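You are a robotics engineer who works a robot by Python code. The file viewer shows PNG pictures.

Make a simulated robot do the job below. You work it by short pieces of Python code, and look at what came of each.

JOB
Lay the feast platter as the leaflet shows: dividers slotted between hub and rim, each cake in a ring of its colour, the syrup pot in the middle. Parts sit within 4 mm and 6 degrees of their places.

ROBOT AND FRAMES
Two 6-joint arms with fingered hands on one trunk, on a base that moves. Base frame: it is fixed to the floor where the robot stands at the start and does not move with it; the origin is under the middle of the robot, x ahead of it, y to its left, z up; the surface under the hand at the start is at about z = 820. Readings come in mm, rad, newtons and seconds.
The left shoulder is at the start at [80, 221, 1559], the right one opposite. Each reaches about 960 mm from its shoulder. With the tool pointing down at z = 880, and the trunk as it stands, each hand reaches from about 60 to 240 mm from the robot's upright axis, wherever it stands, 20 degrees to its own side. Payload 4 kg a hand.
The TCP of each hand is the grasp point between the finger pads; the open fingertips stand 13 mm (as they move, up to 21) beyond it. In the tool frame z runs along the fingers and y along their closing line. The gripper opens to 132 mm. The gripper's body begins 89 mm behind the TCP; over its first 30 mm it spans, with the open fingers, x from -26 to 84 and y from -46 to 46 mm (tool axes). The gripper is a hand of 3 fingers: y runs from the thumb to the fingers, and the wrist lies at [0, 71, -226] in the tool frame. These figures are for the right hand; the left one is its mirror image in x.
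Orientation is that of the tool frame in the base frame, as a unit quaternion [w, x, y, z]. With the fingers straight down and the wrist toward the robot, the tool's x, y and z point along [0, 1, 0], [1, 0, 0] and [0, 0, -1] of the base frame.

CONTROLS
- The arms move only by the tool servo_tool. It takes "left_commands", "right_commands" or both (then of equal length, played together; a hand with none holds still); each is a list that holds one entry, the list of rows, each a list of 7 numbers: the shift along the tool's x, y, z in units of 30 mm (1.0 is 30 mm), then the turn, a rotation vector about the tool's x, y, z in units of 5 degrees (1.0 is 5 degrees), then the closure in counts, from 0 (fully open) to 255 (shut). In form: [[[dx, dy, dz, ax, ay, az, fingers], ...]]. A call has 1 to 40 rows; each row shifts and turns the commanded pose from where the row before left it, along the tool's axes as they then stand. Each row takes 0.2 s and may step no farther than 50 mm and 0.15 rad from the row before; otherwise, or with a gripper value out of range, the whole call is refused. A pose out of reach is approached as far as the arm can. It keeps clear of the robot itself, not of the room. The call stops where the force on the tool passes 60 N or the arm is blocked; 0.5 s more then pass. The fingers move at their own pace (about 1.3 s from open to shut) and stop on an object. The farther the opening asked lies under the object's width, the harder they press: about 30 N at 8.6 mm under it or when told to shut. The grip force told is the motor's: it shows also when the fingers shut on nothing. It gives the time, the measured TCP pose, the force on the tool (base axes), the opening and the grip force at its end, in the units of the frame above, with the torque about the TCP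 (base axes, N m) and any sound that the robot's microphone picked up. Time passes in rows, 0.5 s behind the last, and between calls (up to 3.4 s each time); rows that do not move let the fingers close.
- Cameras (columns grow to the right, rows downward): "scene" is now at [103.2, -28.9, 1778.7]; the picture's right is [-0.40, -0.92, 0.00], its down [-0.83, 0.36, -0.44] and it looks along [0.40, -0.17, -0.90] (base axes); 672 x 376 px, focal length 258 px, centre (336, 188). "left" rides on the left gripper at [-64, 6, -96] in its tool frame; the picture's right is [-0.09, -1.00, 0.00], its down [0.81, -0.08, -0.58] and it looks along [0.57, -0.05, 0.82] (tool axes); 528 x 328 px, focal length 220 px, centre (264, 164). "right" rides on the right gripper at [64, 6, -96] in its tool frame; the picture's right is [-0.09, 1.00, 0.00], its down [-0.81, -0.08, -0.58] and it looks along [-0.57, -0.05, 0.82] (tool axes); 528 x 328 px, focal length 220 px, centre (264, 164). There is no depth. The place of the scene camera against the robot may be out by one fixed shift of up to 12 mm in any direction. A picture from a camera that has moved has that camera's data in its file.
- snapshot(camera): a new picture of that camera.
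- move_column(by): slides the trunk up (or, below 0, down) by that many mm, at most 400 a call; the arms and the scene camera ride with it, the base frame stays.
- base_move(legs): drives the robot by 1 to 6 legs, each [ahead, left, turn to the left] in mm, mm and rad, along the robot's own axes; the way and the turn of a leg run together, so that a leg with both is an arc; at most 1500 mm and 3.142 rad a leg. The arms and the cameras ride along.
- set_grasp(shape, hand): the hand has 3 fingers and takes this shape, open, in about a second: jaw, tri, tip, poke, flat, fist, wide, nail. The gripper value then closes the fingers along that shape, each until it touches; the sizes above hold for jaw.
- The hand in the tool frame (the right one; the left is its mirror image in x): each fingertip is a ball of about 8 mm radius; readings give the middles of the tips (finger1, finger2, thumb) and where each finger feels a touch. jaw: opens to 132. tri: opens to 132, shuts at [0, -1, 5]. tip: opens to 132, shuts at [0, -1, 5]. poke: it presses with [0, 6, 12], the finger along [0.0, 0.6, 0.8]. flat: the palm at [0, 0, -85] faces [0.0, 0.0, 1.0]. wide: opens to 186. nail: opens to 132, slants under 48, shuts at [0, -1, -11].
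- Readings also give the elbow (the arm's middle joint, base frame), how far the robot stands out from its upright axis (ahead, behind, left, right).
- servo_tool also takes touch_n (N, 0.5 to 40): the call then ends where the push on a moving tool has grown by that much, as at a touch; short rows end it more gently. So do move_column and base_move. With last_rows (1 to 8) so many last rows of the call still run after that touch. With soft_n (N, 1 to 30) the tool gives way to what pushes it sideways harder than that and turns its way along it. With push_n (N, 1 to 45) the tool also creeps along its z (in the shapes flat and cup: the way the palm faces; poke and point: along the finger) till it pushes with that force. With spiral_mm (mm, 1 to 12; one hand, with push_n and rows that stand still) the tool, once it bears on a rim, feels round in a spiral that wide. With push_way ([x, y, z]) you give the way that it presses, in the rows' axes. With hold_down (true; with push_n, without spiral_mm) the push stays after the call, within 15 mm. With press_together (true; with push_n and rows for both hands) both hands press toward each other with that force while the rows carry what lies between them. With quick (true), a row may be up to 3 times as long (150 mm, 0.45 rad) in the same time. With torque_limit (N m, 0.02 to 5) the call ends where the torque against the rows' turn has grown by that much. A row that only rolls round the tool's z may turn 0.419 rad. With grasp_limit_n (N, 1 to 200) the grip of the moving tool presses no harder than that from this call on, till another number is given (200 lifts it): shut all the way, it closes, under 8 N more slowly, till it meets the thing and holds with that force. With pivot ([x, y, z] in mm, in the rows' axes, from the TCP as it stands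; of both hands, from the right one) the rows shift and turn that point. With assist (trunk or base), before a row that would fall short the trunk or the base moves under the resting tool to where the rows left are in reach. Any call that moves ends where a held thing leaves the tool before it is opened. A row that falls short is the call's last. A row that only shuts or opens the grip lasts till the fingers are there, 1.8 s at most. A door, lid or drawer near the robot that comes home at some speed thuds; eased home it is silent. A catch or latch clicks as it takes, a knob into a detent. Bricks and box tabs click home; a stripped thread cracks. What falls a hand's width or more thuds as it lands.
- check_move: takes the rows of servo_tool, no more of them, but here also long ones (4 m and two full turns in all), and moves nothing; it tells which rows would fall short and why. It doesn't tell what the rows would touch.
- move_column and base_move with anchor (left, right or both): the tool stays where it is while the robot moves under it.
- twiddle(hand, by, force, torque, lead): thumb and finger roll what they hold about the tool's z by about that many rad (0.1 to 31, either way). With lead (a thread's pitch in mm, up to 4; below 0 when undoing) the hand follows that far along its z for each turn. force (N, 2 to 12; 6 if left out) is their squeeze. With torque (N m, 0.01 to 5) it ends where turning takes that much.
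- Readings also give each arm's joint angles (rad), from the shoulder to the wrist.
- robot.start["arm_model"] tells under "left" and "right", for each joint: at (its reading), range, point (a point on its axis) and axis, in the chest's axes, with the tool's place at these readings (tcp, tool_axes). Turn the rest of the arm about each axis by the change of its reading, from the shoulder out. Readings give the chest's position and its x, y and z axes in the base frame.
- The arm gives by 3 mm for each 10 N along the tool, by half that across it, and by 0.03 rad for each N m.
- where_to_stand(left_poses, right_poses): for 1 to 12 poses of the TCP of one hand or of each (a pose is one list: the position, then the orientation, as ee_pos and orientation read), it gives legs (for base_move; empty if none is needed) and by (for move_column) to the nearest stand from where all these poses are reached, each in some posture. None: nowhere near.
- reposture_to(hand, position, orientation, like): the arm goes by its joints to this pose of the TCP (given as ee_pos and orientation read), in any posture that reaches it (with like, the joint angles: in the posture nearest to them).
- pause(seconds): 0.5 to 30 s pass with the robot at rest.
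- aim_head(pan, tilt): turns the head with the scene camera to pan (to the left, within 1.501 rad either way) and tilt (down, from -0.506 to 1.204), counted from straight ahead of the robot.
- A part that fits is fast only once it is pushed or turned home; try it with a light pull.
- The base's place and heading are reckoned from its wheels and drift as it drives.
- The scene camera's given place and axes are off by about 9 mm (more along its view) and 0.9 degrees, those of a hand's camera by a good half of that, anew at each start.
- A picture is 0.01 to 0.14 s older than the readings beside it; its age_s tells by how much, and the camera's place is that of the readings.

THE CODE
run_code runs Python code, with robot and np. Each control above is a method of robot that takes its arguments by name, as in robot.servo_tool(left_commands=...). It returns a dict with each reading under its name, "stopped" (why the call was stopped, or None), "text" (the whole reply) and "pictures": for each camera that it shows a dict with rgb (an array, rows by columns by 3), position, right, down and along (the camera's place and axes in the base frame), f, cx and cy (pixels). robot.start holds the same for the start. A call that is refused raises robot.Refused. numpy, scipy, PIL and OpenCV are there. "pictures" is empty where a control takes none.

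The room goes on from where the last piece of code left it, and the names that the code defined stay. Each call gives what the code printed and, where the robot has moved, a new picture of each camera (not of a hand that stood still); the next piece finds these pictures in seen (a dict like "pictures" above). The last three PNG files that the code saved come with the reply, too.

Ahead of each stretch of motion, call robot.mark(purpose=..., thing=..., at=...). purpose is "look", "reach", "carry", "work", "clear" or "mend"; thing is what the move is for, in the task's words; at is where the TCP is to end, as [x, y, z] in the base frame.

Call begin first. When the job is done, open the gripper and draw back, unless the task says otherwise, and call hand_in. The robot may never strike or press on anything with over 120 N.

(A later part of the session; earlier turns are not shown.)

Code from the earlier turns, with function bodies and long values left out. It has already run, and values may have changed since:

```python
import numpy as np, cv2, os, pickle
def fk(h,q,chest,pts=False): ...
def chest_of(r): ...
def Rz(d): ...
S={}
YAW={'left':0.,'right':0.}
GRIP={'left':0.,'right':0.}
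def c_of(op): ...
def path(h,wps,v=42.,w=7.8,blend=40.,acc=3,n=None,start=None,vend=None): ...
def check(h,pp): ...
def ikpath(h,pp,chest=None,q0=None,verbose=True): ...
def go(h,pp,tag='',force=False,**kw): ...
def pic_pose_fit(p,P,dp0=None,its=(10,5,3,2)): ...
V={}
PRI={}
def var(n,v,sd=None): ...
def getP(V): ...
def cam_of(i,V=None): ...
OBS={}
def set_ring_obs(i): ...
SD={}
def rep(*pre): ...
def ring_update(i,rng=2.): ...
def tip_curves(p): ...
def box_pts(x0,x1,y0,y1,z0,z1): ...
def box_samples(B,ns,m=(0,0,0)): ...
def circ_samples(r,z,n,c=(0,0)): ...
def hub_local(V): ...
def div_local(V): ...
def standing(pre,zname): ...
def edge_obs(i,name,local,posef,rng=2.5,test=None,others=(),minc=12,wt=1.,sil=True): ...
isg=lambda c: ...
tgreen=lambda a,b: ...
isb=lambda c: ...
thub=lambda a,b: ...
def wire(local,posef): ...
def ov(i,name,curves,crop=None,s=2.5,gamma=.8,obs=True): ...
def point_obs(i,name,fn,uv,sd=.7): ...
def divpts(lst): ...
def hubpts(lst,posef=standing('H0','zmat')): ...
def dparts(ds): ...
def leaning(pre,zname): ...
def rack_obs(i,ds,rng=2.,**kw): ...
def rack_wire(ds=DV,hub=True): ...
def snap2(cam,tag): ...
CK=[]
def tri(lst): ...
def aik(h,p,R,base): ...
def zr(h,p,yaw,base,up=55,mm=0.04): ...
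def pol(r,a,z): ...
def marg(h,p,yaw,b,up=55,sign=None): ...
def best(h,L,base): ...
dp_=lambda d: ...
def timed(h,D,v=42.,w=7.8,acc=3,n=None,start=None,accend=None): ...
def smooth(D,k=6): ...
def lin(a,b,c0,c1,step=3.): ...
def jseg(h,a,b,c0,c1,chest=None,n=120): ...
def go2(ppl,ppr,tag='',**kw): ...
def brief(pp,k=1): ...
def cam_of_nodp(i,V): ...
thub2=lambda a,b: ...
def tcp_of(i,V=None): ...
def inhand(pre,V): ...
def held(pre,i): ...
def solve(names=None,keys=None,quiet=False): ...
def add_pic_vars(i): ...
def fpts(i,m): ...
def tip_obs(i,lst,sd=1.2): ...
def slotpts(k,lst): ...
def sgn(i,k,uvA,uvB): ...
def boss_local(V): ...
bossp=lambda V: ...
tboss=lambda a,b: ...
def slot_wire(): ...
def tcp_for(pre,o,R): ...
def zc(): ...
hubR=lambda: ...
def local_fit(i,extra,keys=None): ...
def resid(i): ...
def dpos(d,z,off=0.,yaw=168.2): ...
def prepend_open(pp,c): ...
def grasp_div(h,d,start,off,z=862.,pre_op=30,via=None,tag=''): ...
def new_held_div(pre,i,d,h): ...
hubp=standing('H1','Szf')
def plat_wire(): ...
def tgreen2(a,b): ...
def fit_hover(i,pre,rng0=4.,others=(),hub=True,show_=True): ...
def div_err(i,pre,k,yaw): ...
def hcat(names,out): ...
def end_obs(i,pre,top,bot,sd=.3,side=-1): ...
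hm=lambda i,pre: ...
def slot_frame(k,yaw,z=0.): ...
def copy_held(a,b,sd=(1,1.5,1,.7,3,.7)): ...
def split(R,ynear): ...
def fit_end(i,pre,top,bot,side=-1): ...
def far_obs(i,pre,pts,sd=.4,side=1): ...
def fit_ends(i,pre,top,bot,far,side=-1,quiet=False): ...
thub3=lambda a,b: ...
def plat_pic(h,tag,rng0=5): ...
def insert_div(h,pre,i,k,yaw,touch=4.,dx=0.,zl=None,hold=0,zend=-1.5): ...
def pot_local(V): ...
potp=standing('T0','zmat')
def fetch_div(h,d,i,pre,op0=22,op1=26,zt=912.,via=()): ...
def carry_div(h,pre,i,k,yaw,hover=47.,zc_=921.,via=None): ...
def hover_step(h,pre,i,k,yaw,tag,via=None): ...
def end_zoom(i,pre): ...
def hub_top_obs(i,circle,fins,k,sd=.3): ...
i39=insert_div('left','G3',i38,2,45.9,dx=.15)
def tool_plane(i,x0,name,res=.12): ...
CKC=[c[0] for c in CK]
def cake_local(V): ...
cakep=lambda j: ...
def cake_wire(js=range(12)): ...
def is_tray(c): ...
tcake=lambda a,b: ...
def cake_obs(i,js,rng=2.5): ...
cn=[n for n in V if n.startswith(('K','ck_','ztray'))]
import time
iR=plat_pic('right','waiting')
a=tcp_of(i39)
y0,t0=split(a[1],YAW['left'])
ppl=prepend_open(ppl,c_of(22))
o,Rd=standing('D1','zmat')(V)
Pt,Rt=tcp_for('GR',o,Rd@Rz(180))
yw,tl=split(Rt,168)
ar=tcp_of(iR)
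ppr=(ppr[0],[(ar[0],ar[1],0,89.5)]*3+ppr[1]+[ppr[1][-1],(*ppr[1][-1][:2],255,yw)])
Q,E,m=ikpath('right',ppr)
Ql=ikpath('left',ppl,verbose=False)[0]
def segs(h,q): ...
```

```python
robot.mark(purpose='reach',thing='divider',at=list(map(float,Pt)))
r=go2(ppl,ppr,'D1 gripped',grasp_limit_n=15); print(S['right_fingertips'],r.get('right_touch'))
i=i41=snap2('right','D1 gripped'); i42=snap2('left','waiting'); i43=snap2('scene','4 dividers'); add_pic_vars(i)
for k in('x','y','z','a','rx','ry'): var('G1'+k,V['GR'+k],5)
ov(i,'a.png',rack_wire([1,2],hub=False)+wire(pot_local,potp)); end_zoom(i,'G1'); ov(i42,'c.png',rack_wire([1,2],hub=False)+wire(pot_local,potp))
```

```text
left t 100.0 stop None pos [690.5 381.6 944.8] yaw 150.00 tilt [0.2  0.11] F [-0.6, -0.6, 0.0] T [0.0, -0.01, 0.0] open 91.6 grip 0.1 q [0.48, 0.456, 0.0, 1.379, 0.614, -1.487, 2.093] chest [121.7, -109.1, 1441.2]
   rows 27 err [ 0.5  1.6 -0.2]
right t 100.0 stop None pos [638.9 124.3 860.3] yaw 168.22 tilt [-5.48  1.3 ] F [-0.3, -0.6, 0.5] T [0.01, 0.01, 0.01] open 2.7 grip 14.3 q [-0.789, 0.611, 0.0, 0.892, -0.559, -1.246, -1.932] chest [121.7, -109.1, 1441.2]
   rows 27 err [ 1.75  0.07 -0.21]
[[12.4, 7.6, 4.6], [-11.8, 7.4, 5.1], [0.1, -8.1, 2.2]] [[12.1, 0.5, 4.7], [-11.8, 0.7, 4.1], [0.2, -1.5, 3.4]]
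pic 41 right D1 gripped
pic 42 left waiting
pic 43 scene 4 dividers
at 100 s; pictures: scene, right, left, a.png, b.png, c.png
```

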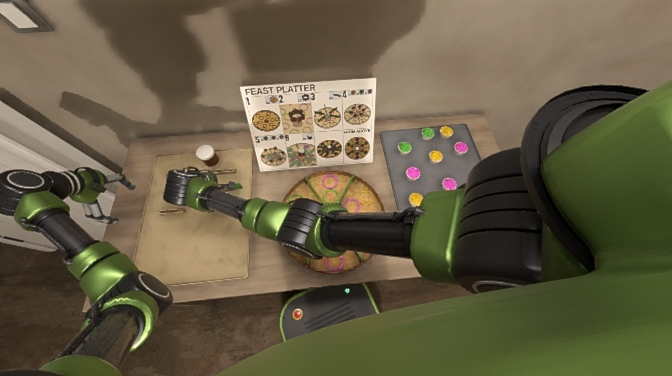

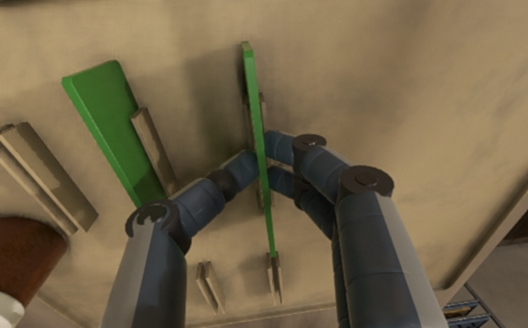

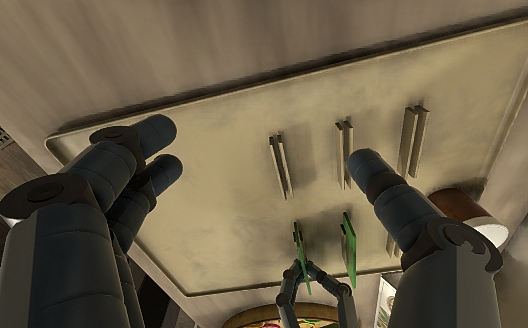

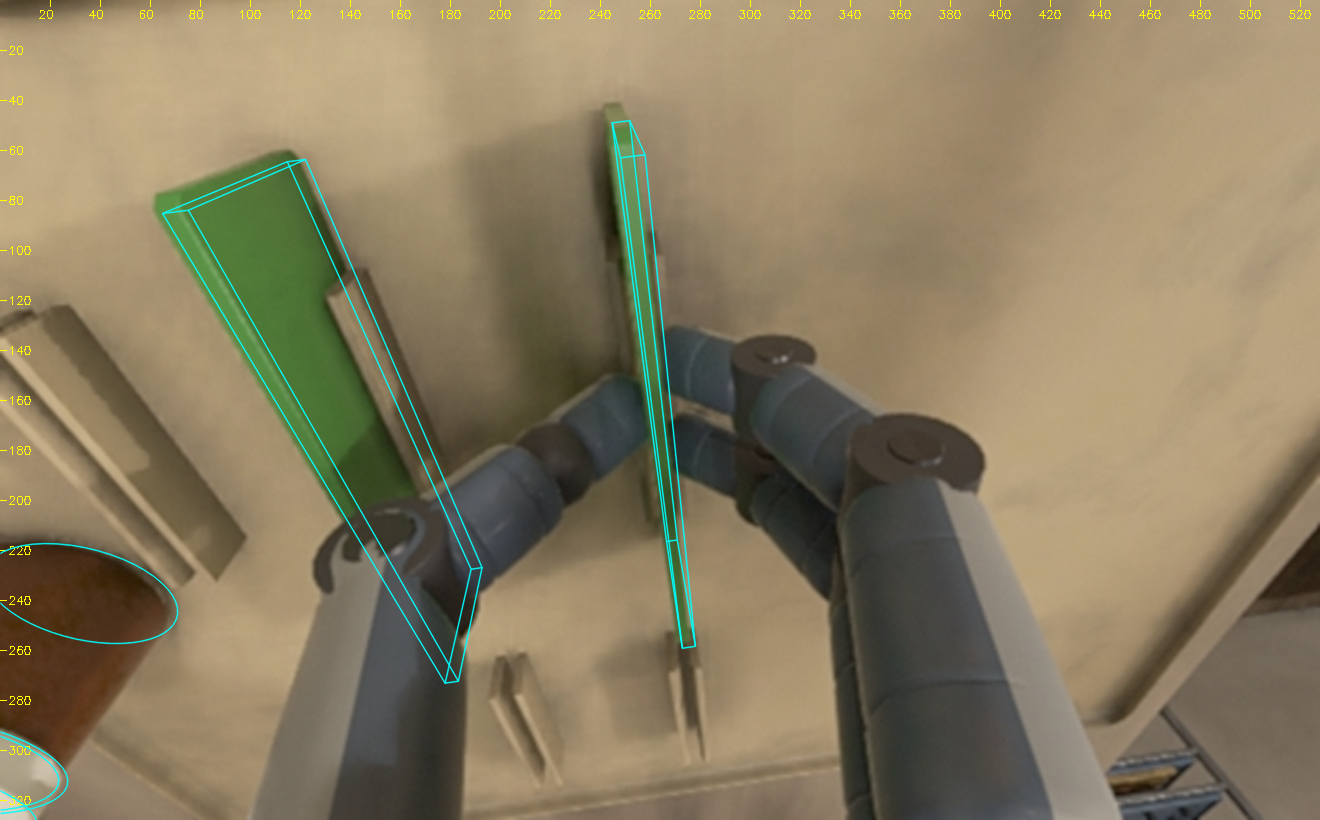

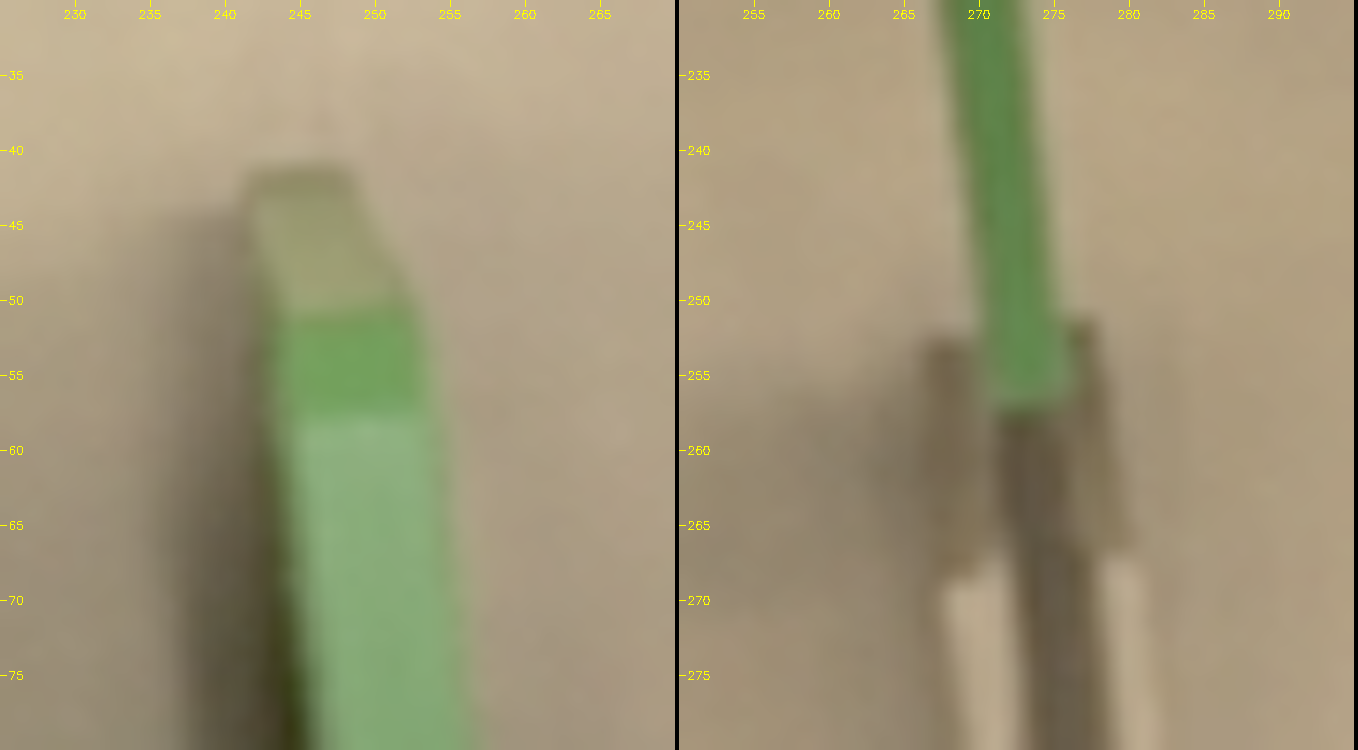

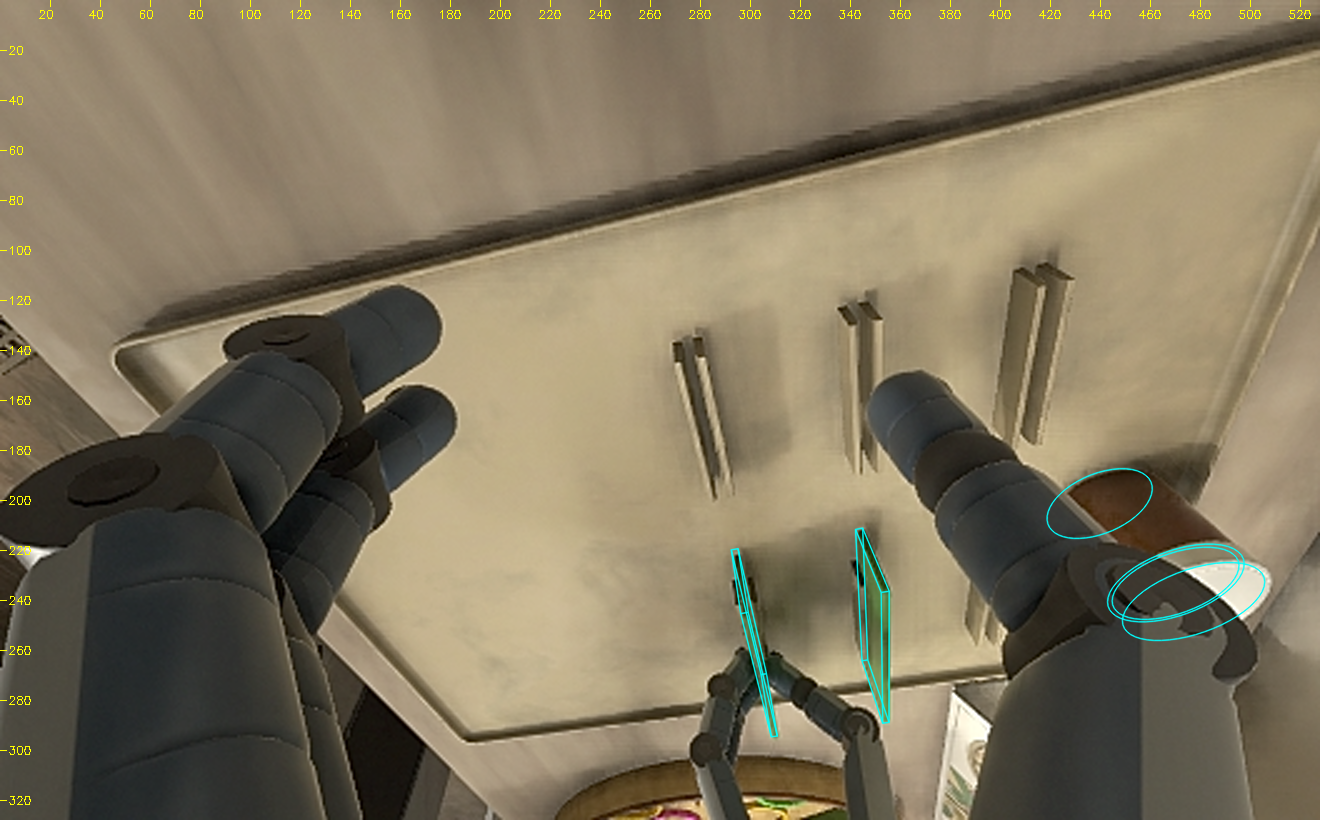

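```python
i=i41
point_obs(i,'pts',divpts([(2,-1,1,0),(2,-1,-1,1)]),[(116.5,60),(61,78.5)],sd=2.)
for k_ in range(6): PRI['p%d_%d'%(i,k_)]=(0,3. if k_<3 else .15)
local_fit(i,[])
for rng in(3,2): rack_obs(i,[2],rng); OBS.pop((i,'pts'),None); local_fit(i,[])
fit_ends(i,'G1',[(243.3,50.9),(252.7,50.0)],[(241.4,41.2),(248.5,40.7)],[(270.9,257.3),(276.4,256.8)],side=1)
print(held('G1',i)(V)[0],V['D1x'],V['D1y'],tcp_of(i)[0])
i44=hover_step('right','G1',i41,1,165.9,'D1 hover')
```

```text
D2 n29 0.09 | end n8 0.32 | far n4 0.13  dp [-0.92  2.42  0.44 -0.02  0.01  0.02]
G1x=-7.22(0.27) G1y=-3.85(0.32) G1z=30.82(0.51) G1a=0.08(0.16) G1rx=5.87(0.45) G1ry=0.00(0.35)
[638.9  131.81 831.64] 639.3979905758101 133.97106652251082 [636.62 124.9  862.69]
ik: rows 14 maxerr 0.0 bad [] margins [1.08 1.01 0.49 2.31 0.4  0.74] max dq [0.03 0.11 0.18 0.01 0.08 0.06]
[(637, 125, 866, 168, 6), (637, 125, 892, 168, 6), (606, 67, 931, 168, 6), (550, -41, 928, 167, 6), (509, -120, 918, 166, 6)]
right t 103.3 stop None pos [ 510.  -122.6  907.3] yaw 166.01 tilt [-5.38  1.31] F [0.6, 0.1, -0.5] T [0.0, 0.02, 0.02] open 2.3 grip 15.3 q [-0.618, -0.145, 0.0, 2.042, -0.483, -1.529, -2.248] chest [120.8, -109.8, 1440.7]
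   rows 14 err [ 1.2  -1.61 -0.93] log 26
[[12.4, 7.6, 4.6], [-11.8, 7.4, 5.1], [0.1, -8.1, 2.2]] [[10.6, 0.3, 4.3], [-11.9, 1.0, 3.5], [0.1, -3.3, 4.7]]
pic 44 right D1 hover
rings n131 0.27  dp [-1.2   1.37 -0.05  0.15 -0.03  0.17]
at 103 s; pictures: scene, right, a.png, b.png
```

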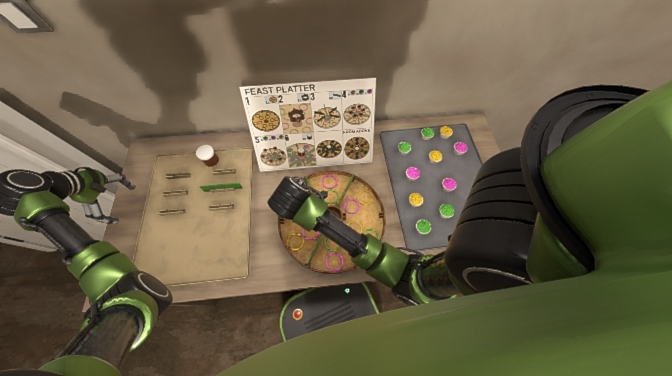

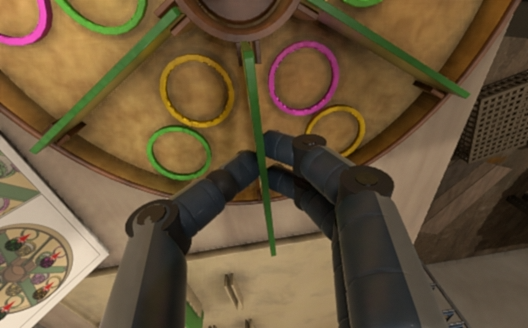

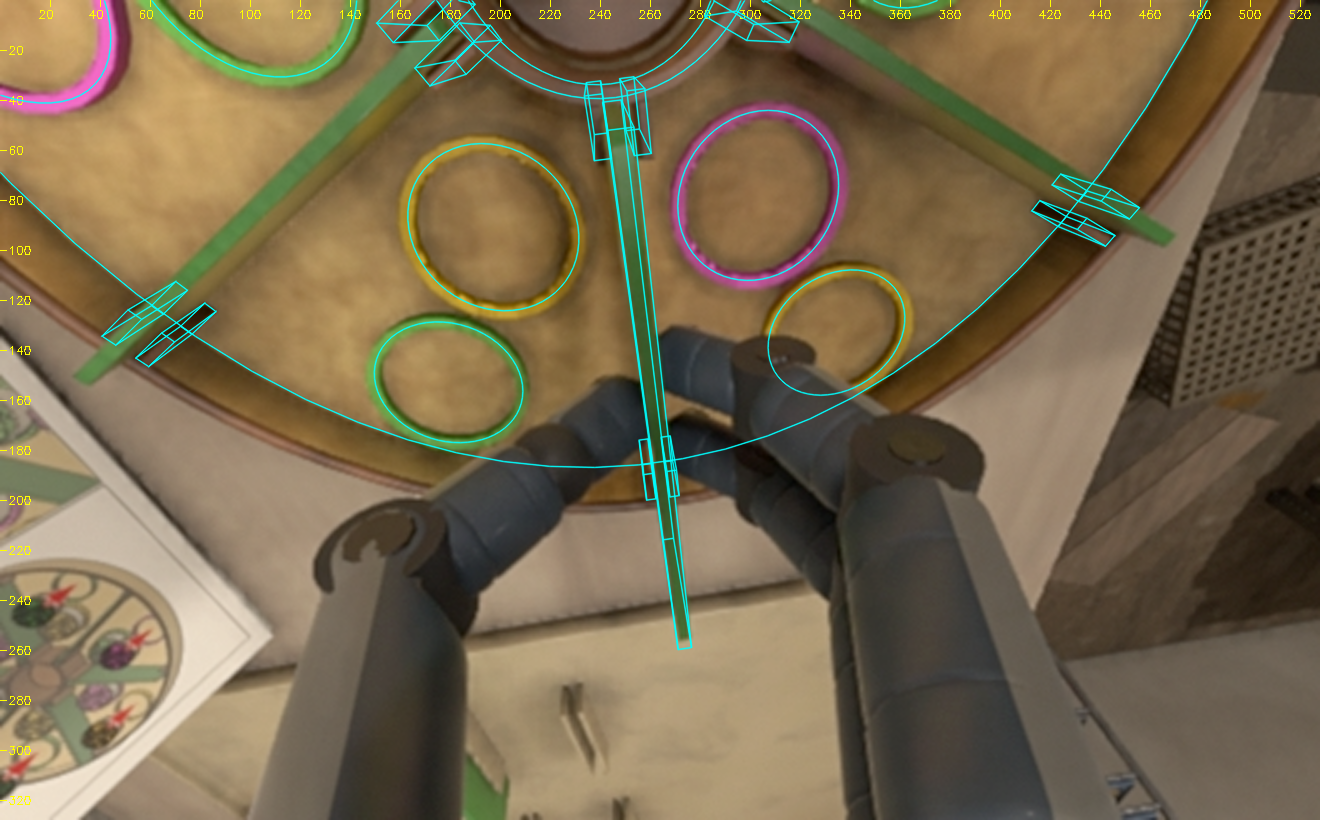

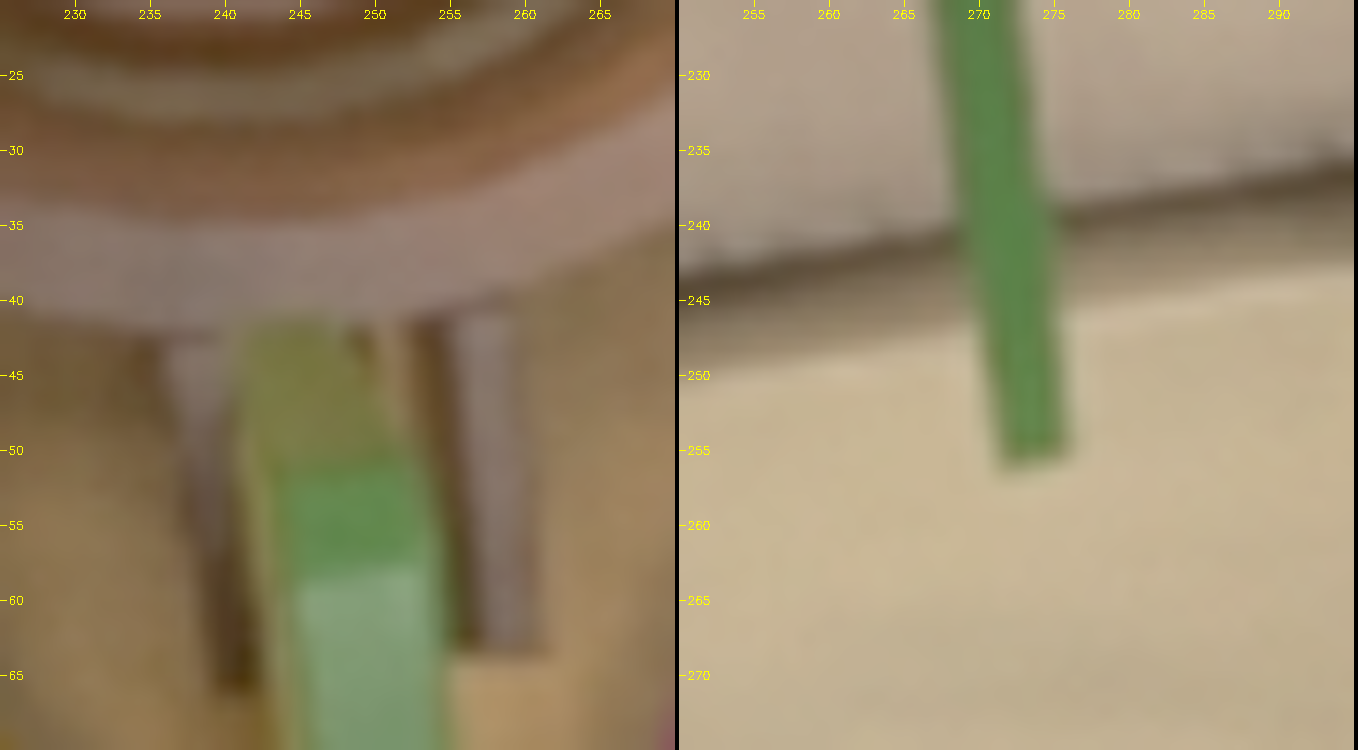

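```python
i=i44
for k in [k for k in OBS if k[1] in('end','far','held')]: OBS.pop(k)
for k_ in range(6): PRI['p%d_%d'%(41,k_)]=(0,1.2 if k_<3 else .15)
solve(quiet=True); ring_update(i,2); solve(quiet=True); rep('right','P','Szf','p44_','p41_','p40_'); resid(i)
fit_ends(i,'G1',[(243.2,51.3),(252.6,50.4)],[(240.8,41.2),(247.9,40.6)],[(271.0,256.5),(276.4,255.8)],side=1)
hub_top_obs(i,[(228,40.7),(235,41.8),(239,42.0),(252,41.0),(258,39.8),(266,36.8)],[(237.7,44),(239.2,54),(257.2,43),(258.9,62)],1)
div_err(i,'G1',1,165.9)
ov(i,'a.png',wire(hub_local,hubp)+wire(div_local,held('G1',i)),(150,0,340,75),7,gamma=.6,obs=False)
ov(i,'b.png',slot_wire()+wire(div_local,held('G1',i)),(225,165,305,215),12,gamma=.6,obs=False)
```

```text
right0=0.92(0.30) right1=-4.00(0.64) right2=-8.12(0.95) right3=0.27(0.06) right4=-0.01(0.06) right5=0.07(0.06) right6=0.11(0.14)
Pcx=485.77(0.21) Pcy=-215.20(0.25) Pz=833.50(1.08) Pth=-14.17(0.05) PR1=81.97(0.08) PR2=141.04(0.13) Prr=25.34(0.03)
Szf=830.12(1.09)
p44_0=-0.95(0.46) p44_1=1.01(0.44) p44_2=0.02(0.28) p44_3=0.15(0.10) p44_4=-0.02(0.10) p44_5=0.15(0.06)
p41_0=-0.52(0.67) p41_1=1.73(0.53) p41_2=0.22(0.69) p41_3=0.03(0.13) p41_4=0.03(0.14) p41_5=0.04(0.12)
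p40_0=0.08(0.58) p40_1=0.16(0.58) p40_2=-0.73(0.73) p40_3=-0.14(0.11) p40_4=0.08(0.09) p40_5=0.07(0.08)
rings n131 0.27  dp [-0.95  1.01  0.02  0.15 -0.02  0.15]
rings n131 0.27 | end n8 0.31 | far n4 0.06  dp [-0.95  1.01  0.02  0.15 -0.02  0.15]
G1x=-7.46(0.27) G1y=-3.96(0.32) G1z=31.58(0.51) G1a=0.13(0.16) G1rx=6.29(0.45) G1ry=0.31(0.34)
hub offset 0.09418205976061245 0.49586777115121095 0.3622616960440368
rings n131 0.27 | end n8 0.31 | far n4 0.06 | hubtop n10 0.17  dp [-0.95  1.01  0.02  0.15 -0.02  0.15]
near bottom [ 2.4   0.52 44.83] far bottom [ 2.4   1.66 45.28] mid top [ 2.26  0.59 45.06]
at 103 s; pictures: a.png, b.png
```

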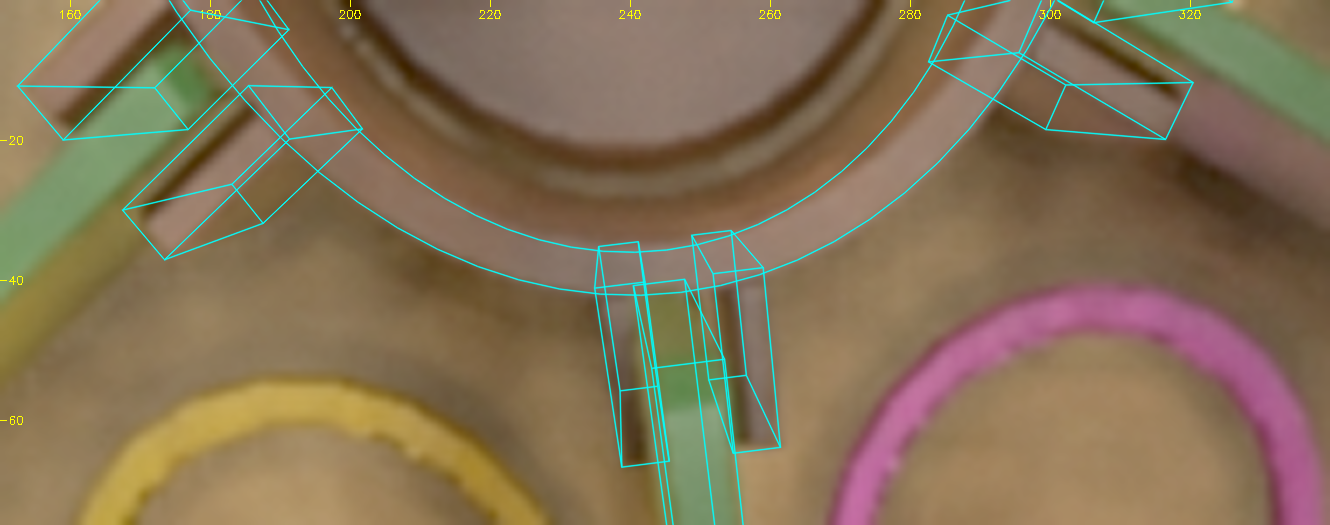

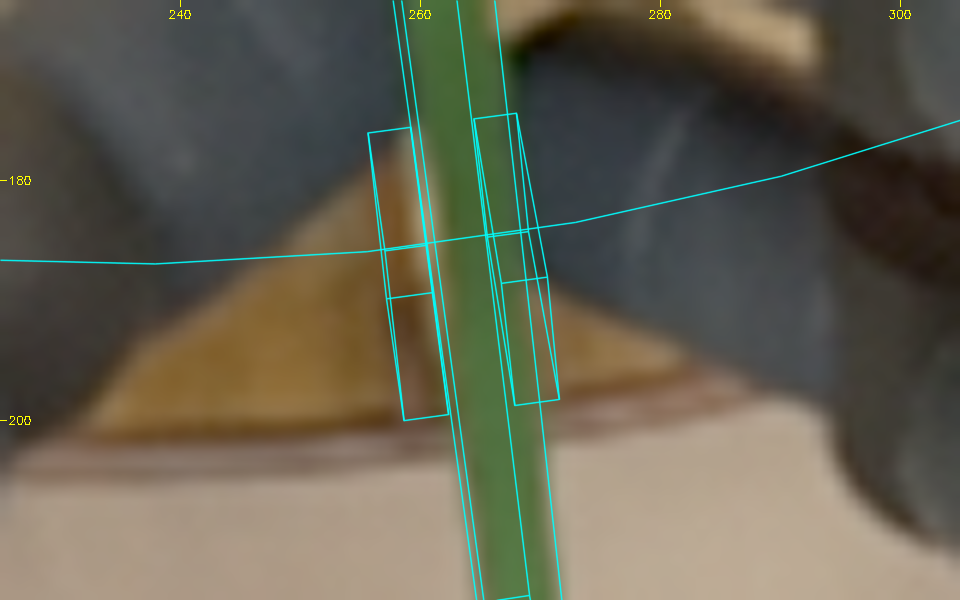

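```python
i45=insert_div('right','G1',i44,1,165.9,dx=-.15,zl=45.)
```

```text
ik: rows 12 maxerr 0.0 bad [] margins [1.25 0.99 0.53 2.39 0.47 0.76] max dq [0.   0.   0.01 0.   0.01 0.01]
right t 106.5 stop stopped in row 12 (right hand): the force on the tool changed by as much as was asked; the commanded pose now lies on the row's line, as far along as the tool got pos [ 509.9 -118.8  862.3] yaw 165.35 tilt [-6.05  1.84] F [-0.2, 0.4, 1.6] T [0.0, 0.05, 0.03] open 1.6 grip 15.2 q [-0.618, -0.152, 0.0, 1.922, -0.48, -1.424, -2.176] chest [120.8, -109.9, 1440.7]
   rows 12 err [0.92 1.88 1.9 ] log 27
[[12.4, 7.6, 4.6], [-11.8, 7.4, 5.1], [0.1, -8.1, 2.2]] [[11.0, 0.7, 3.7], [-12.3, 1.7, 4.5], [0.5, -2.7, 4.2]]
pic 45 right seated 1
rings n70 0.32  dp [-1.49  0.73  0.87  0.2   0.04  0.07]
near bottom [-1.19 -0.25  0.98] far bottom [-1.19 -0.53  0.52] mid top [-1.04 -0.33  0.75]
at 107 s; pictures: scene, right, a.png
```

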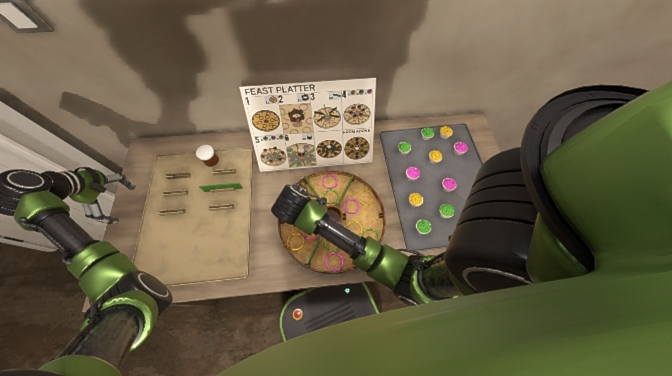

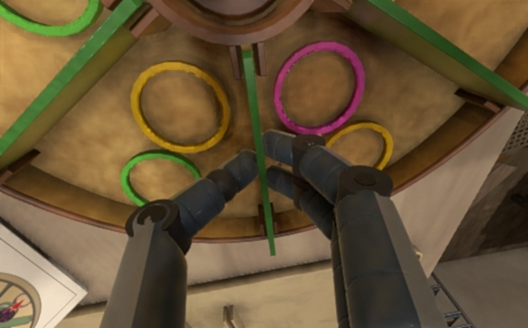

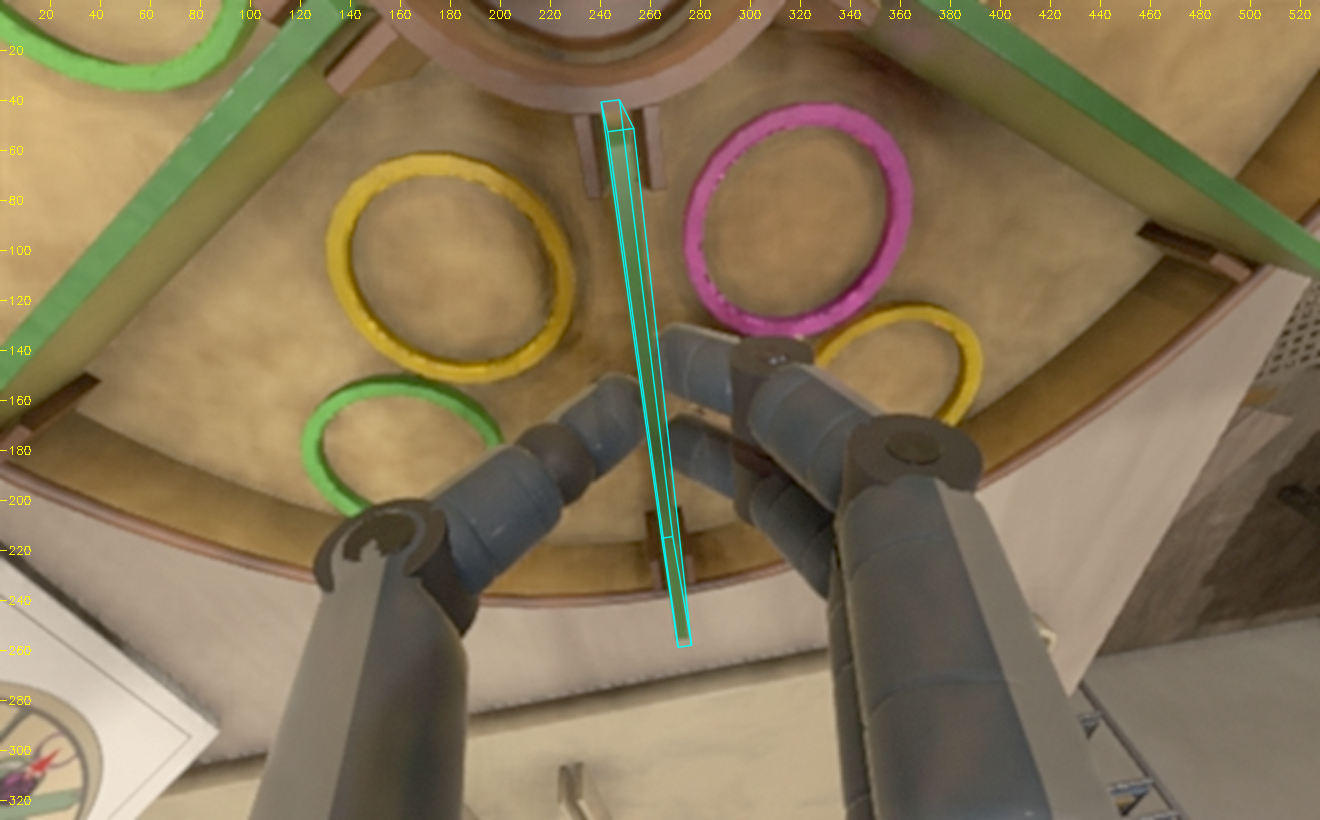

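```python
for rx,x in((5.5,-9),(4,-12),(3,-14),(2,-14)):
    for k,v in zip(('x','y','z','a','rx','ry'),(x,-.7-.5*rx,32.0,0,rx,0.)): var('GR'+k,v,1)
    GRIP['right']=255; pp,Pt=fetch_div('right',2,i45,'GR'); Q=ikpath('right',pp,verbose=False)[0]; print(rx,x,Q[-1],check('right',pp).split('\n')[0])
```

```text
ik: rows 17 maxerr 0.0 bad [] margins [1.18 1.   0.48 2.29 0.45 0.76] max dq [0.01 0.12 0.22 0.02 0.09 0.06]
[(509, -120, 863, 165, 6), (509, -120, 888, 165, 6), (537, -87, 912, 166, 6), (586, -29, 912, 167, 6), (636, 29, 912, 167, 6), (685, 87, 912, 168, 6), (706, 111, 883, 168, 5), (706, 111, 860, 168, 5), (706, 111, 860, 168, 5)]
5.5 -9 [-0.69  0.81  0.    0.52 -0.58 -1.05 -1.93] every row is in reach
ik: rows 16 maxerr 0.0 bad [] margins [1.17 1.   0.55 2.27 0.45 0.76] max dq [0.02 0.13 0.22 0.02 0.09 0.06]
[(509, -120, 863, 165, 6), (509, -120, 891, 165, 6), (543, -80, 912, 166, 6), (597, -17, 912, 167, 5), (652, 46, 912, 168, 5), (701, 103, 908, 168, 4), (705, 108, 869, 168, 4), (705, 108, 860, 168, 4)]
4 -12 [-0.7   0.77  0.    0.59 -0.6  -1.07 -1.93] every row is in reach
ik: rows 16 maxerr 0.0 bad [] margins [1.17 1.   0.55 2.25 0.45 0.76] max dq [0.02 0.13 0.21 0.02 0.09 0.06]
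[(509, -120, 863, 165, 6), (509, -120, 890, 165, 6), (543, -81, 912, 166, 6), (597, -18, 912, 167, 5), (652, 45, 912, 168, 4), (700, 101, 908, 168, 3), (705, 106, 868, 168, 3), (705, 106, 860, 168, 3)]
3 -14 [-0.7   0.75  0.    0.63 -0.61 -1.08 -1.93] every row is in reach
ik: rows 16 maxerr 0.0 bad [] margins [1.16 1.   0.55 2.23 0.45 0.76] max dq [0.02 0.12 0.21 0.02 0.08 0.06]
[(509, -120, 863, 165, 6), (509, -120, 890, 165, 6), (543, -81, 912, 166, 6), (597, -18, 912, 167, 4), (652, 45, 912, 168, 3), (700, 101, 908, 168, 2), (705, 106, 868, 168, 2), (705, 106, 860, 168, 2)]
2 -14 [-0.71  0.74  0.    0.65 -0.63 -1.08 -1.92] every row is in reach
at 107 s; pictures: scene
```

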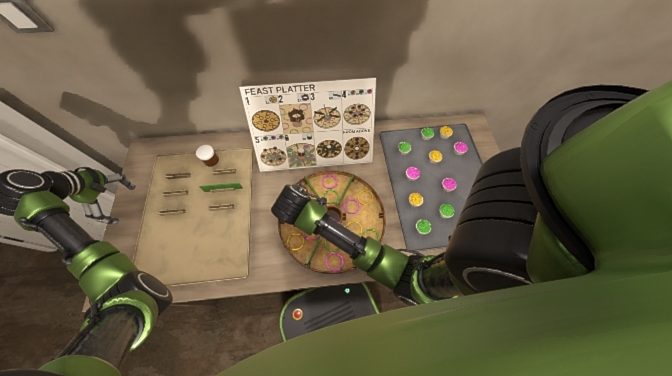

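```python
for k,v in zip(('x','y','z','a','rx','ry'),(-9,-3.6,32.0,0,5.5,0.)): var('GR'+k,v,1)
GRIP['right']=255; pp,Pt=fetch_div('right',2,i45,'GR')
robot.mark(purpose='reach',thing='divider',at=list(map(float,Pt)))
r=go('right',pp,'D2 gripped',grasp_limit_n=15); print(S['right_fingertips'],r.get('right_touch'))
i=i46=snap2('right','D2 gripped'); i47=snap2('scene','5 dividers'); add_pic_vars(i)
for k in('x','y','z','a','rx','ry'): var('G2'+k,V['GR'+k],5)
ov(i,'a.png',rack_wire([2],hub=False)+wire(pot_local,potp)); end_zoom(i,'G2')
```

```text
ik: rows 17 maxerr 0.0 bad [] margins [1.18 1.   0.48 2.29 0.45 0.76] max dq [0.01 0.12 0.22 0.02 0.09 0.06]
[(509, -120, 863, 165, 6), (509, -120, 888, 165, 6), (537, -87, 912, 166, 6), (586, -29, 912, 167, 6), (636, 29, 912, 167, 6), (685, 87, 912, 168, 6), (706, 111, 883, 168, 5), (706, 111, 860, 168, 5), (706, 111, 860, 168, 5)]
right t 112.9 stop None pos [707.  110.5 857.6] yaw 168.14 tilt [-5.19  0.95] F [2.9, 0.5, 0.0] T [0.0, -0.02, 0.03] open 0.8 grip 15.4 q [-0.691, 0.803, 0.0, 0.534, -0.585, -1.058, -1.922] chest [122.1, -108.3, 1441.3]
   rows 17 err [ 1.32 -0.2  -2.69] log 28
[[11.7, 9.5, 4.6], [-11.7, 9.0, 5.3], [-0.3, -7.4, 4.2]] [[11.8, 2.6, 4.1], [-11.9, 2.7, 4.4], [0.3, -2.0, 5.6]]
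pic 46 right D2 gripped
pic 47 scene 5 dividers
at 113 s; pictures: scene, right, a.png, b.png
```

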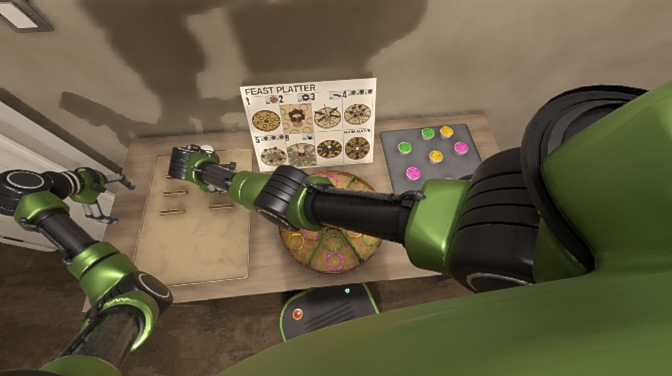

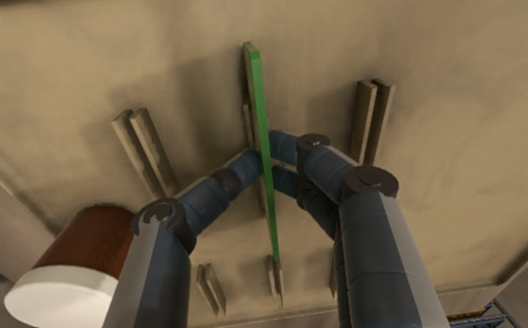

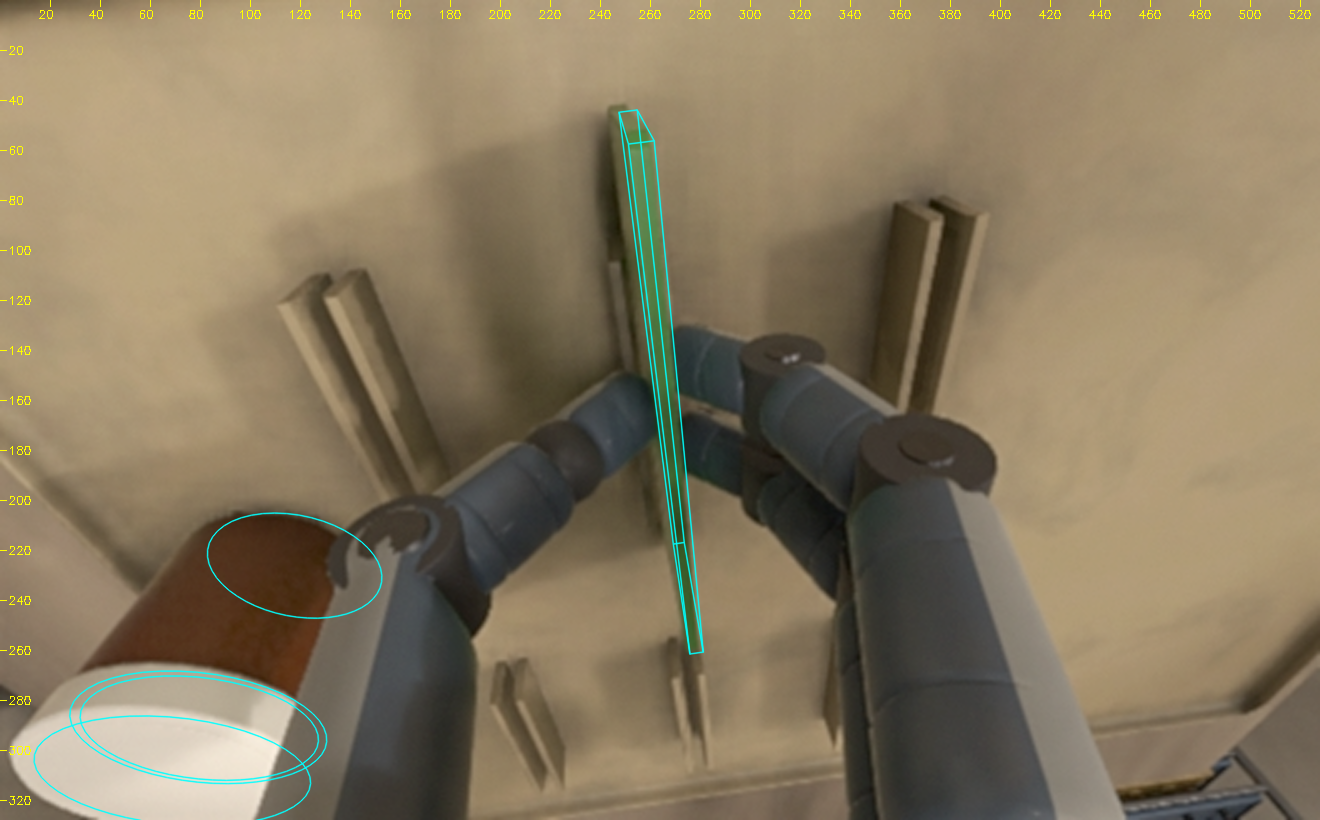

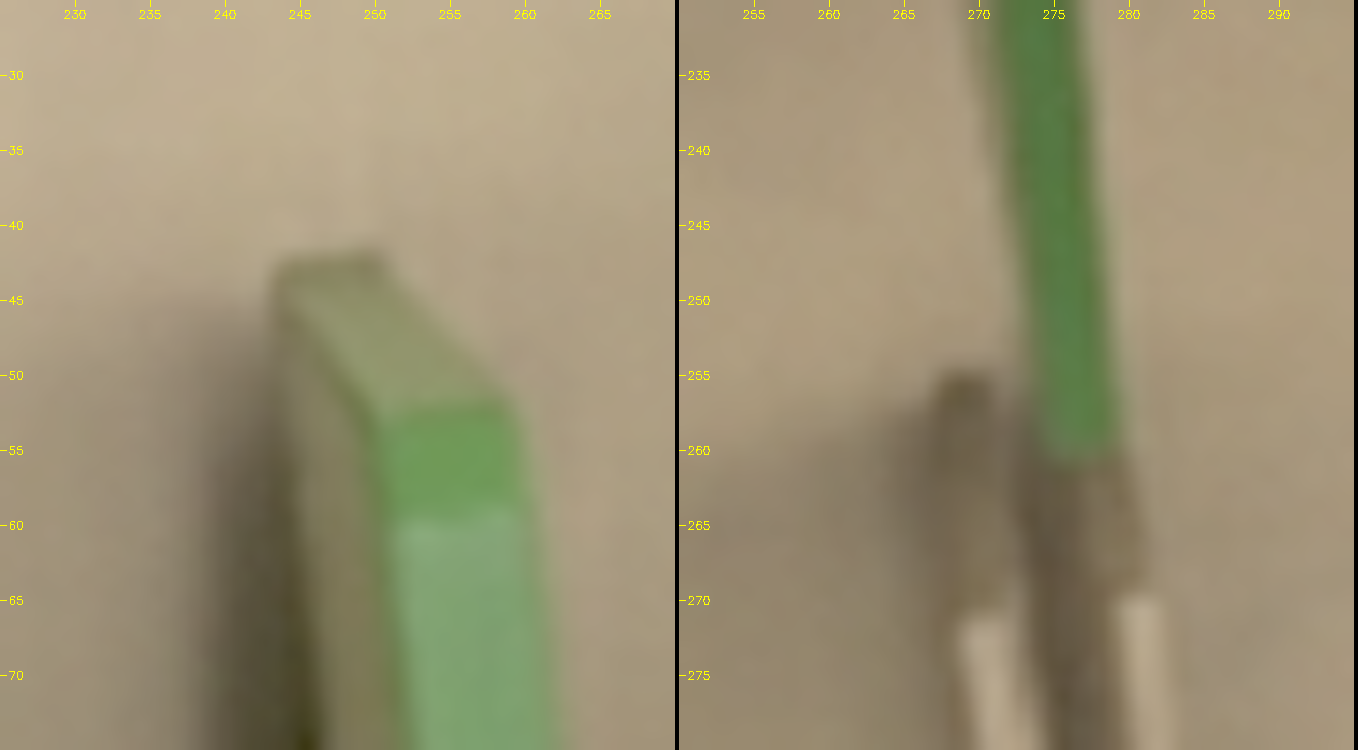

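```python
i=i46
fit_ends(i,'G2',[(249.9,52.6),(259.4,51.4)],[(243.2,42.2),(250.4,41.4)],[(274.0,260.8),(279.4,260.2)],side=1)
V['G2rx']=7.; V['G2y']=-3.2; V['G2a']=0
def carry_div(h,pre,i,k,yaw,hover=48.,zc_=921.,via=None,ease=(1.2,-.25,0)):
    a0=tcp_of(i); o,R,yw=slot_frame(k,yaw,z=hover); Pt,Rt=tcp_for(pre,o,R); yt,tilt=split(Rt,yw); y0,t0=split(a0[1],YAW[h])
    L0=[(a0[0]+ease+[0,0,z],a0[1],255,y0) for z in(2,8,18)]; a=(L0[-1][0],a0[1])
    W=[(np.r_[a[0][:2],zc_+12],y0,255,t0),(np.r_[Pt[:2],zc_+4],yt,255,tilt),(Pt,yt,255,tilt)]; bl=[20,14]
    pp=path(h,W,start=a,blend=bl,acc=3.5)
    return (a0,L0+pp[1]),Pt
i48=hover_step('right','G2',i46,4,165.9,'D2 hover')
```

```text
end n8 0.27 | far n4 0.11  dp [0. 0. 0. 0. 0. 0.]
G2x=-7.68(0.27) G2y=-3.00(0.31) G2z=28.21(0.49) G2a=-0.20(0.15) G2rx=8.25(0.45) G2ry=0.28(0.33)
ik: rows 20 maxerr 0.0 bad [] margins [1.18 0.65 0.21 2.29 0.47 0.14] max dq [0.12 0.13 0.21 0.06 0.11 0.1 ]
[(710, 109, 861, 168, 5), (710, 109, 888, 168, 5), (680, 58, 932, 168, 5), (621, -45, 930, 167, 6), (561, -147, 928, 167, 6), (502, -250, 926, 166, 7), (459, -323, 916, 166, 7)]
right t 118.3 stop None pos [ 458.7 -322.3  906.6] yaw 165.67 tilt [-6.87  1.76] F [-0.5, -0.1, -0.3] T [-0.01, 0.01, 0.03] open 0.9 grip 14.8 q [0.054, -0.496, 0.0, 2.313, -0.166, -1.267, -2.84] chest [118.9, -110.6, 1441.5]
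   rows 20 err [0.04 1.68 0.12] log 29
[[11.7, 9.5, 4.6], [-11.7, 9.0, 5.3], [-0.3, -7.4, 4.2]] [[11.8, 2.7, 3.7], [-11.4, 3.0, 3.5], [0.2, -1.2, 3.9]]
pic 48 right D2 hover
rings n183 0.33  dp [-1.15  1.8   0.54 -0.02 -0.09  0.04]
at 118 s; pictures: scene, right, a.png, b.png
```

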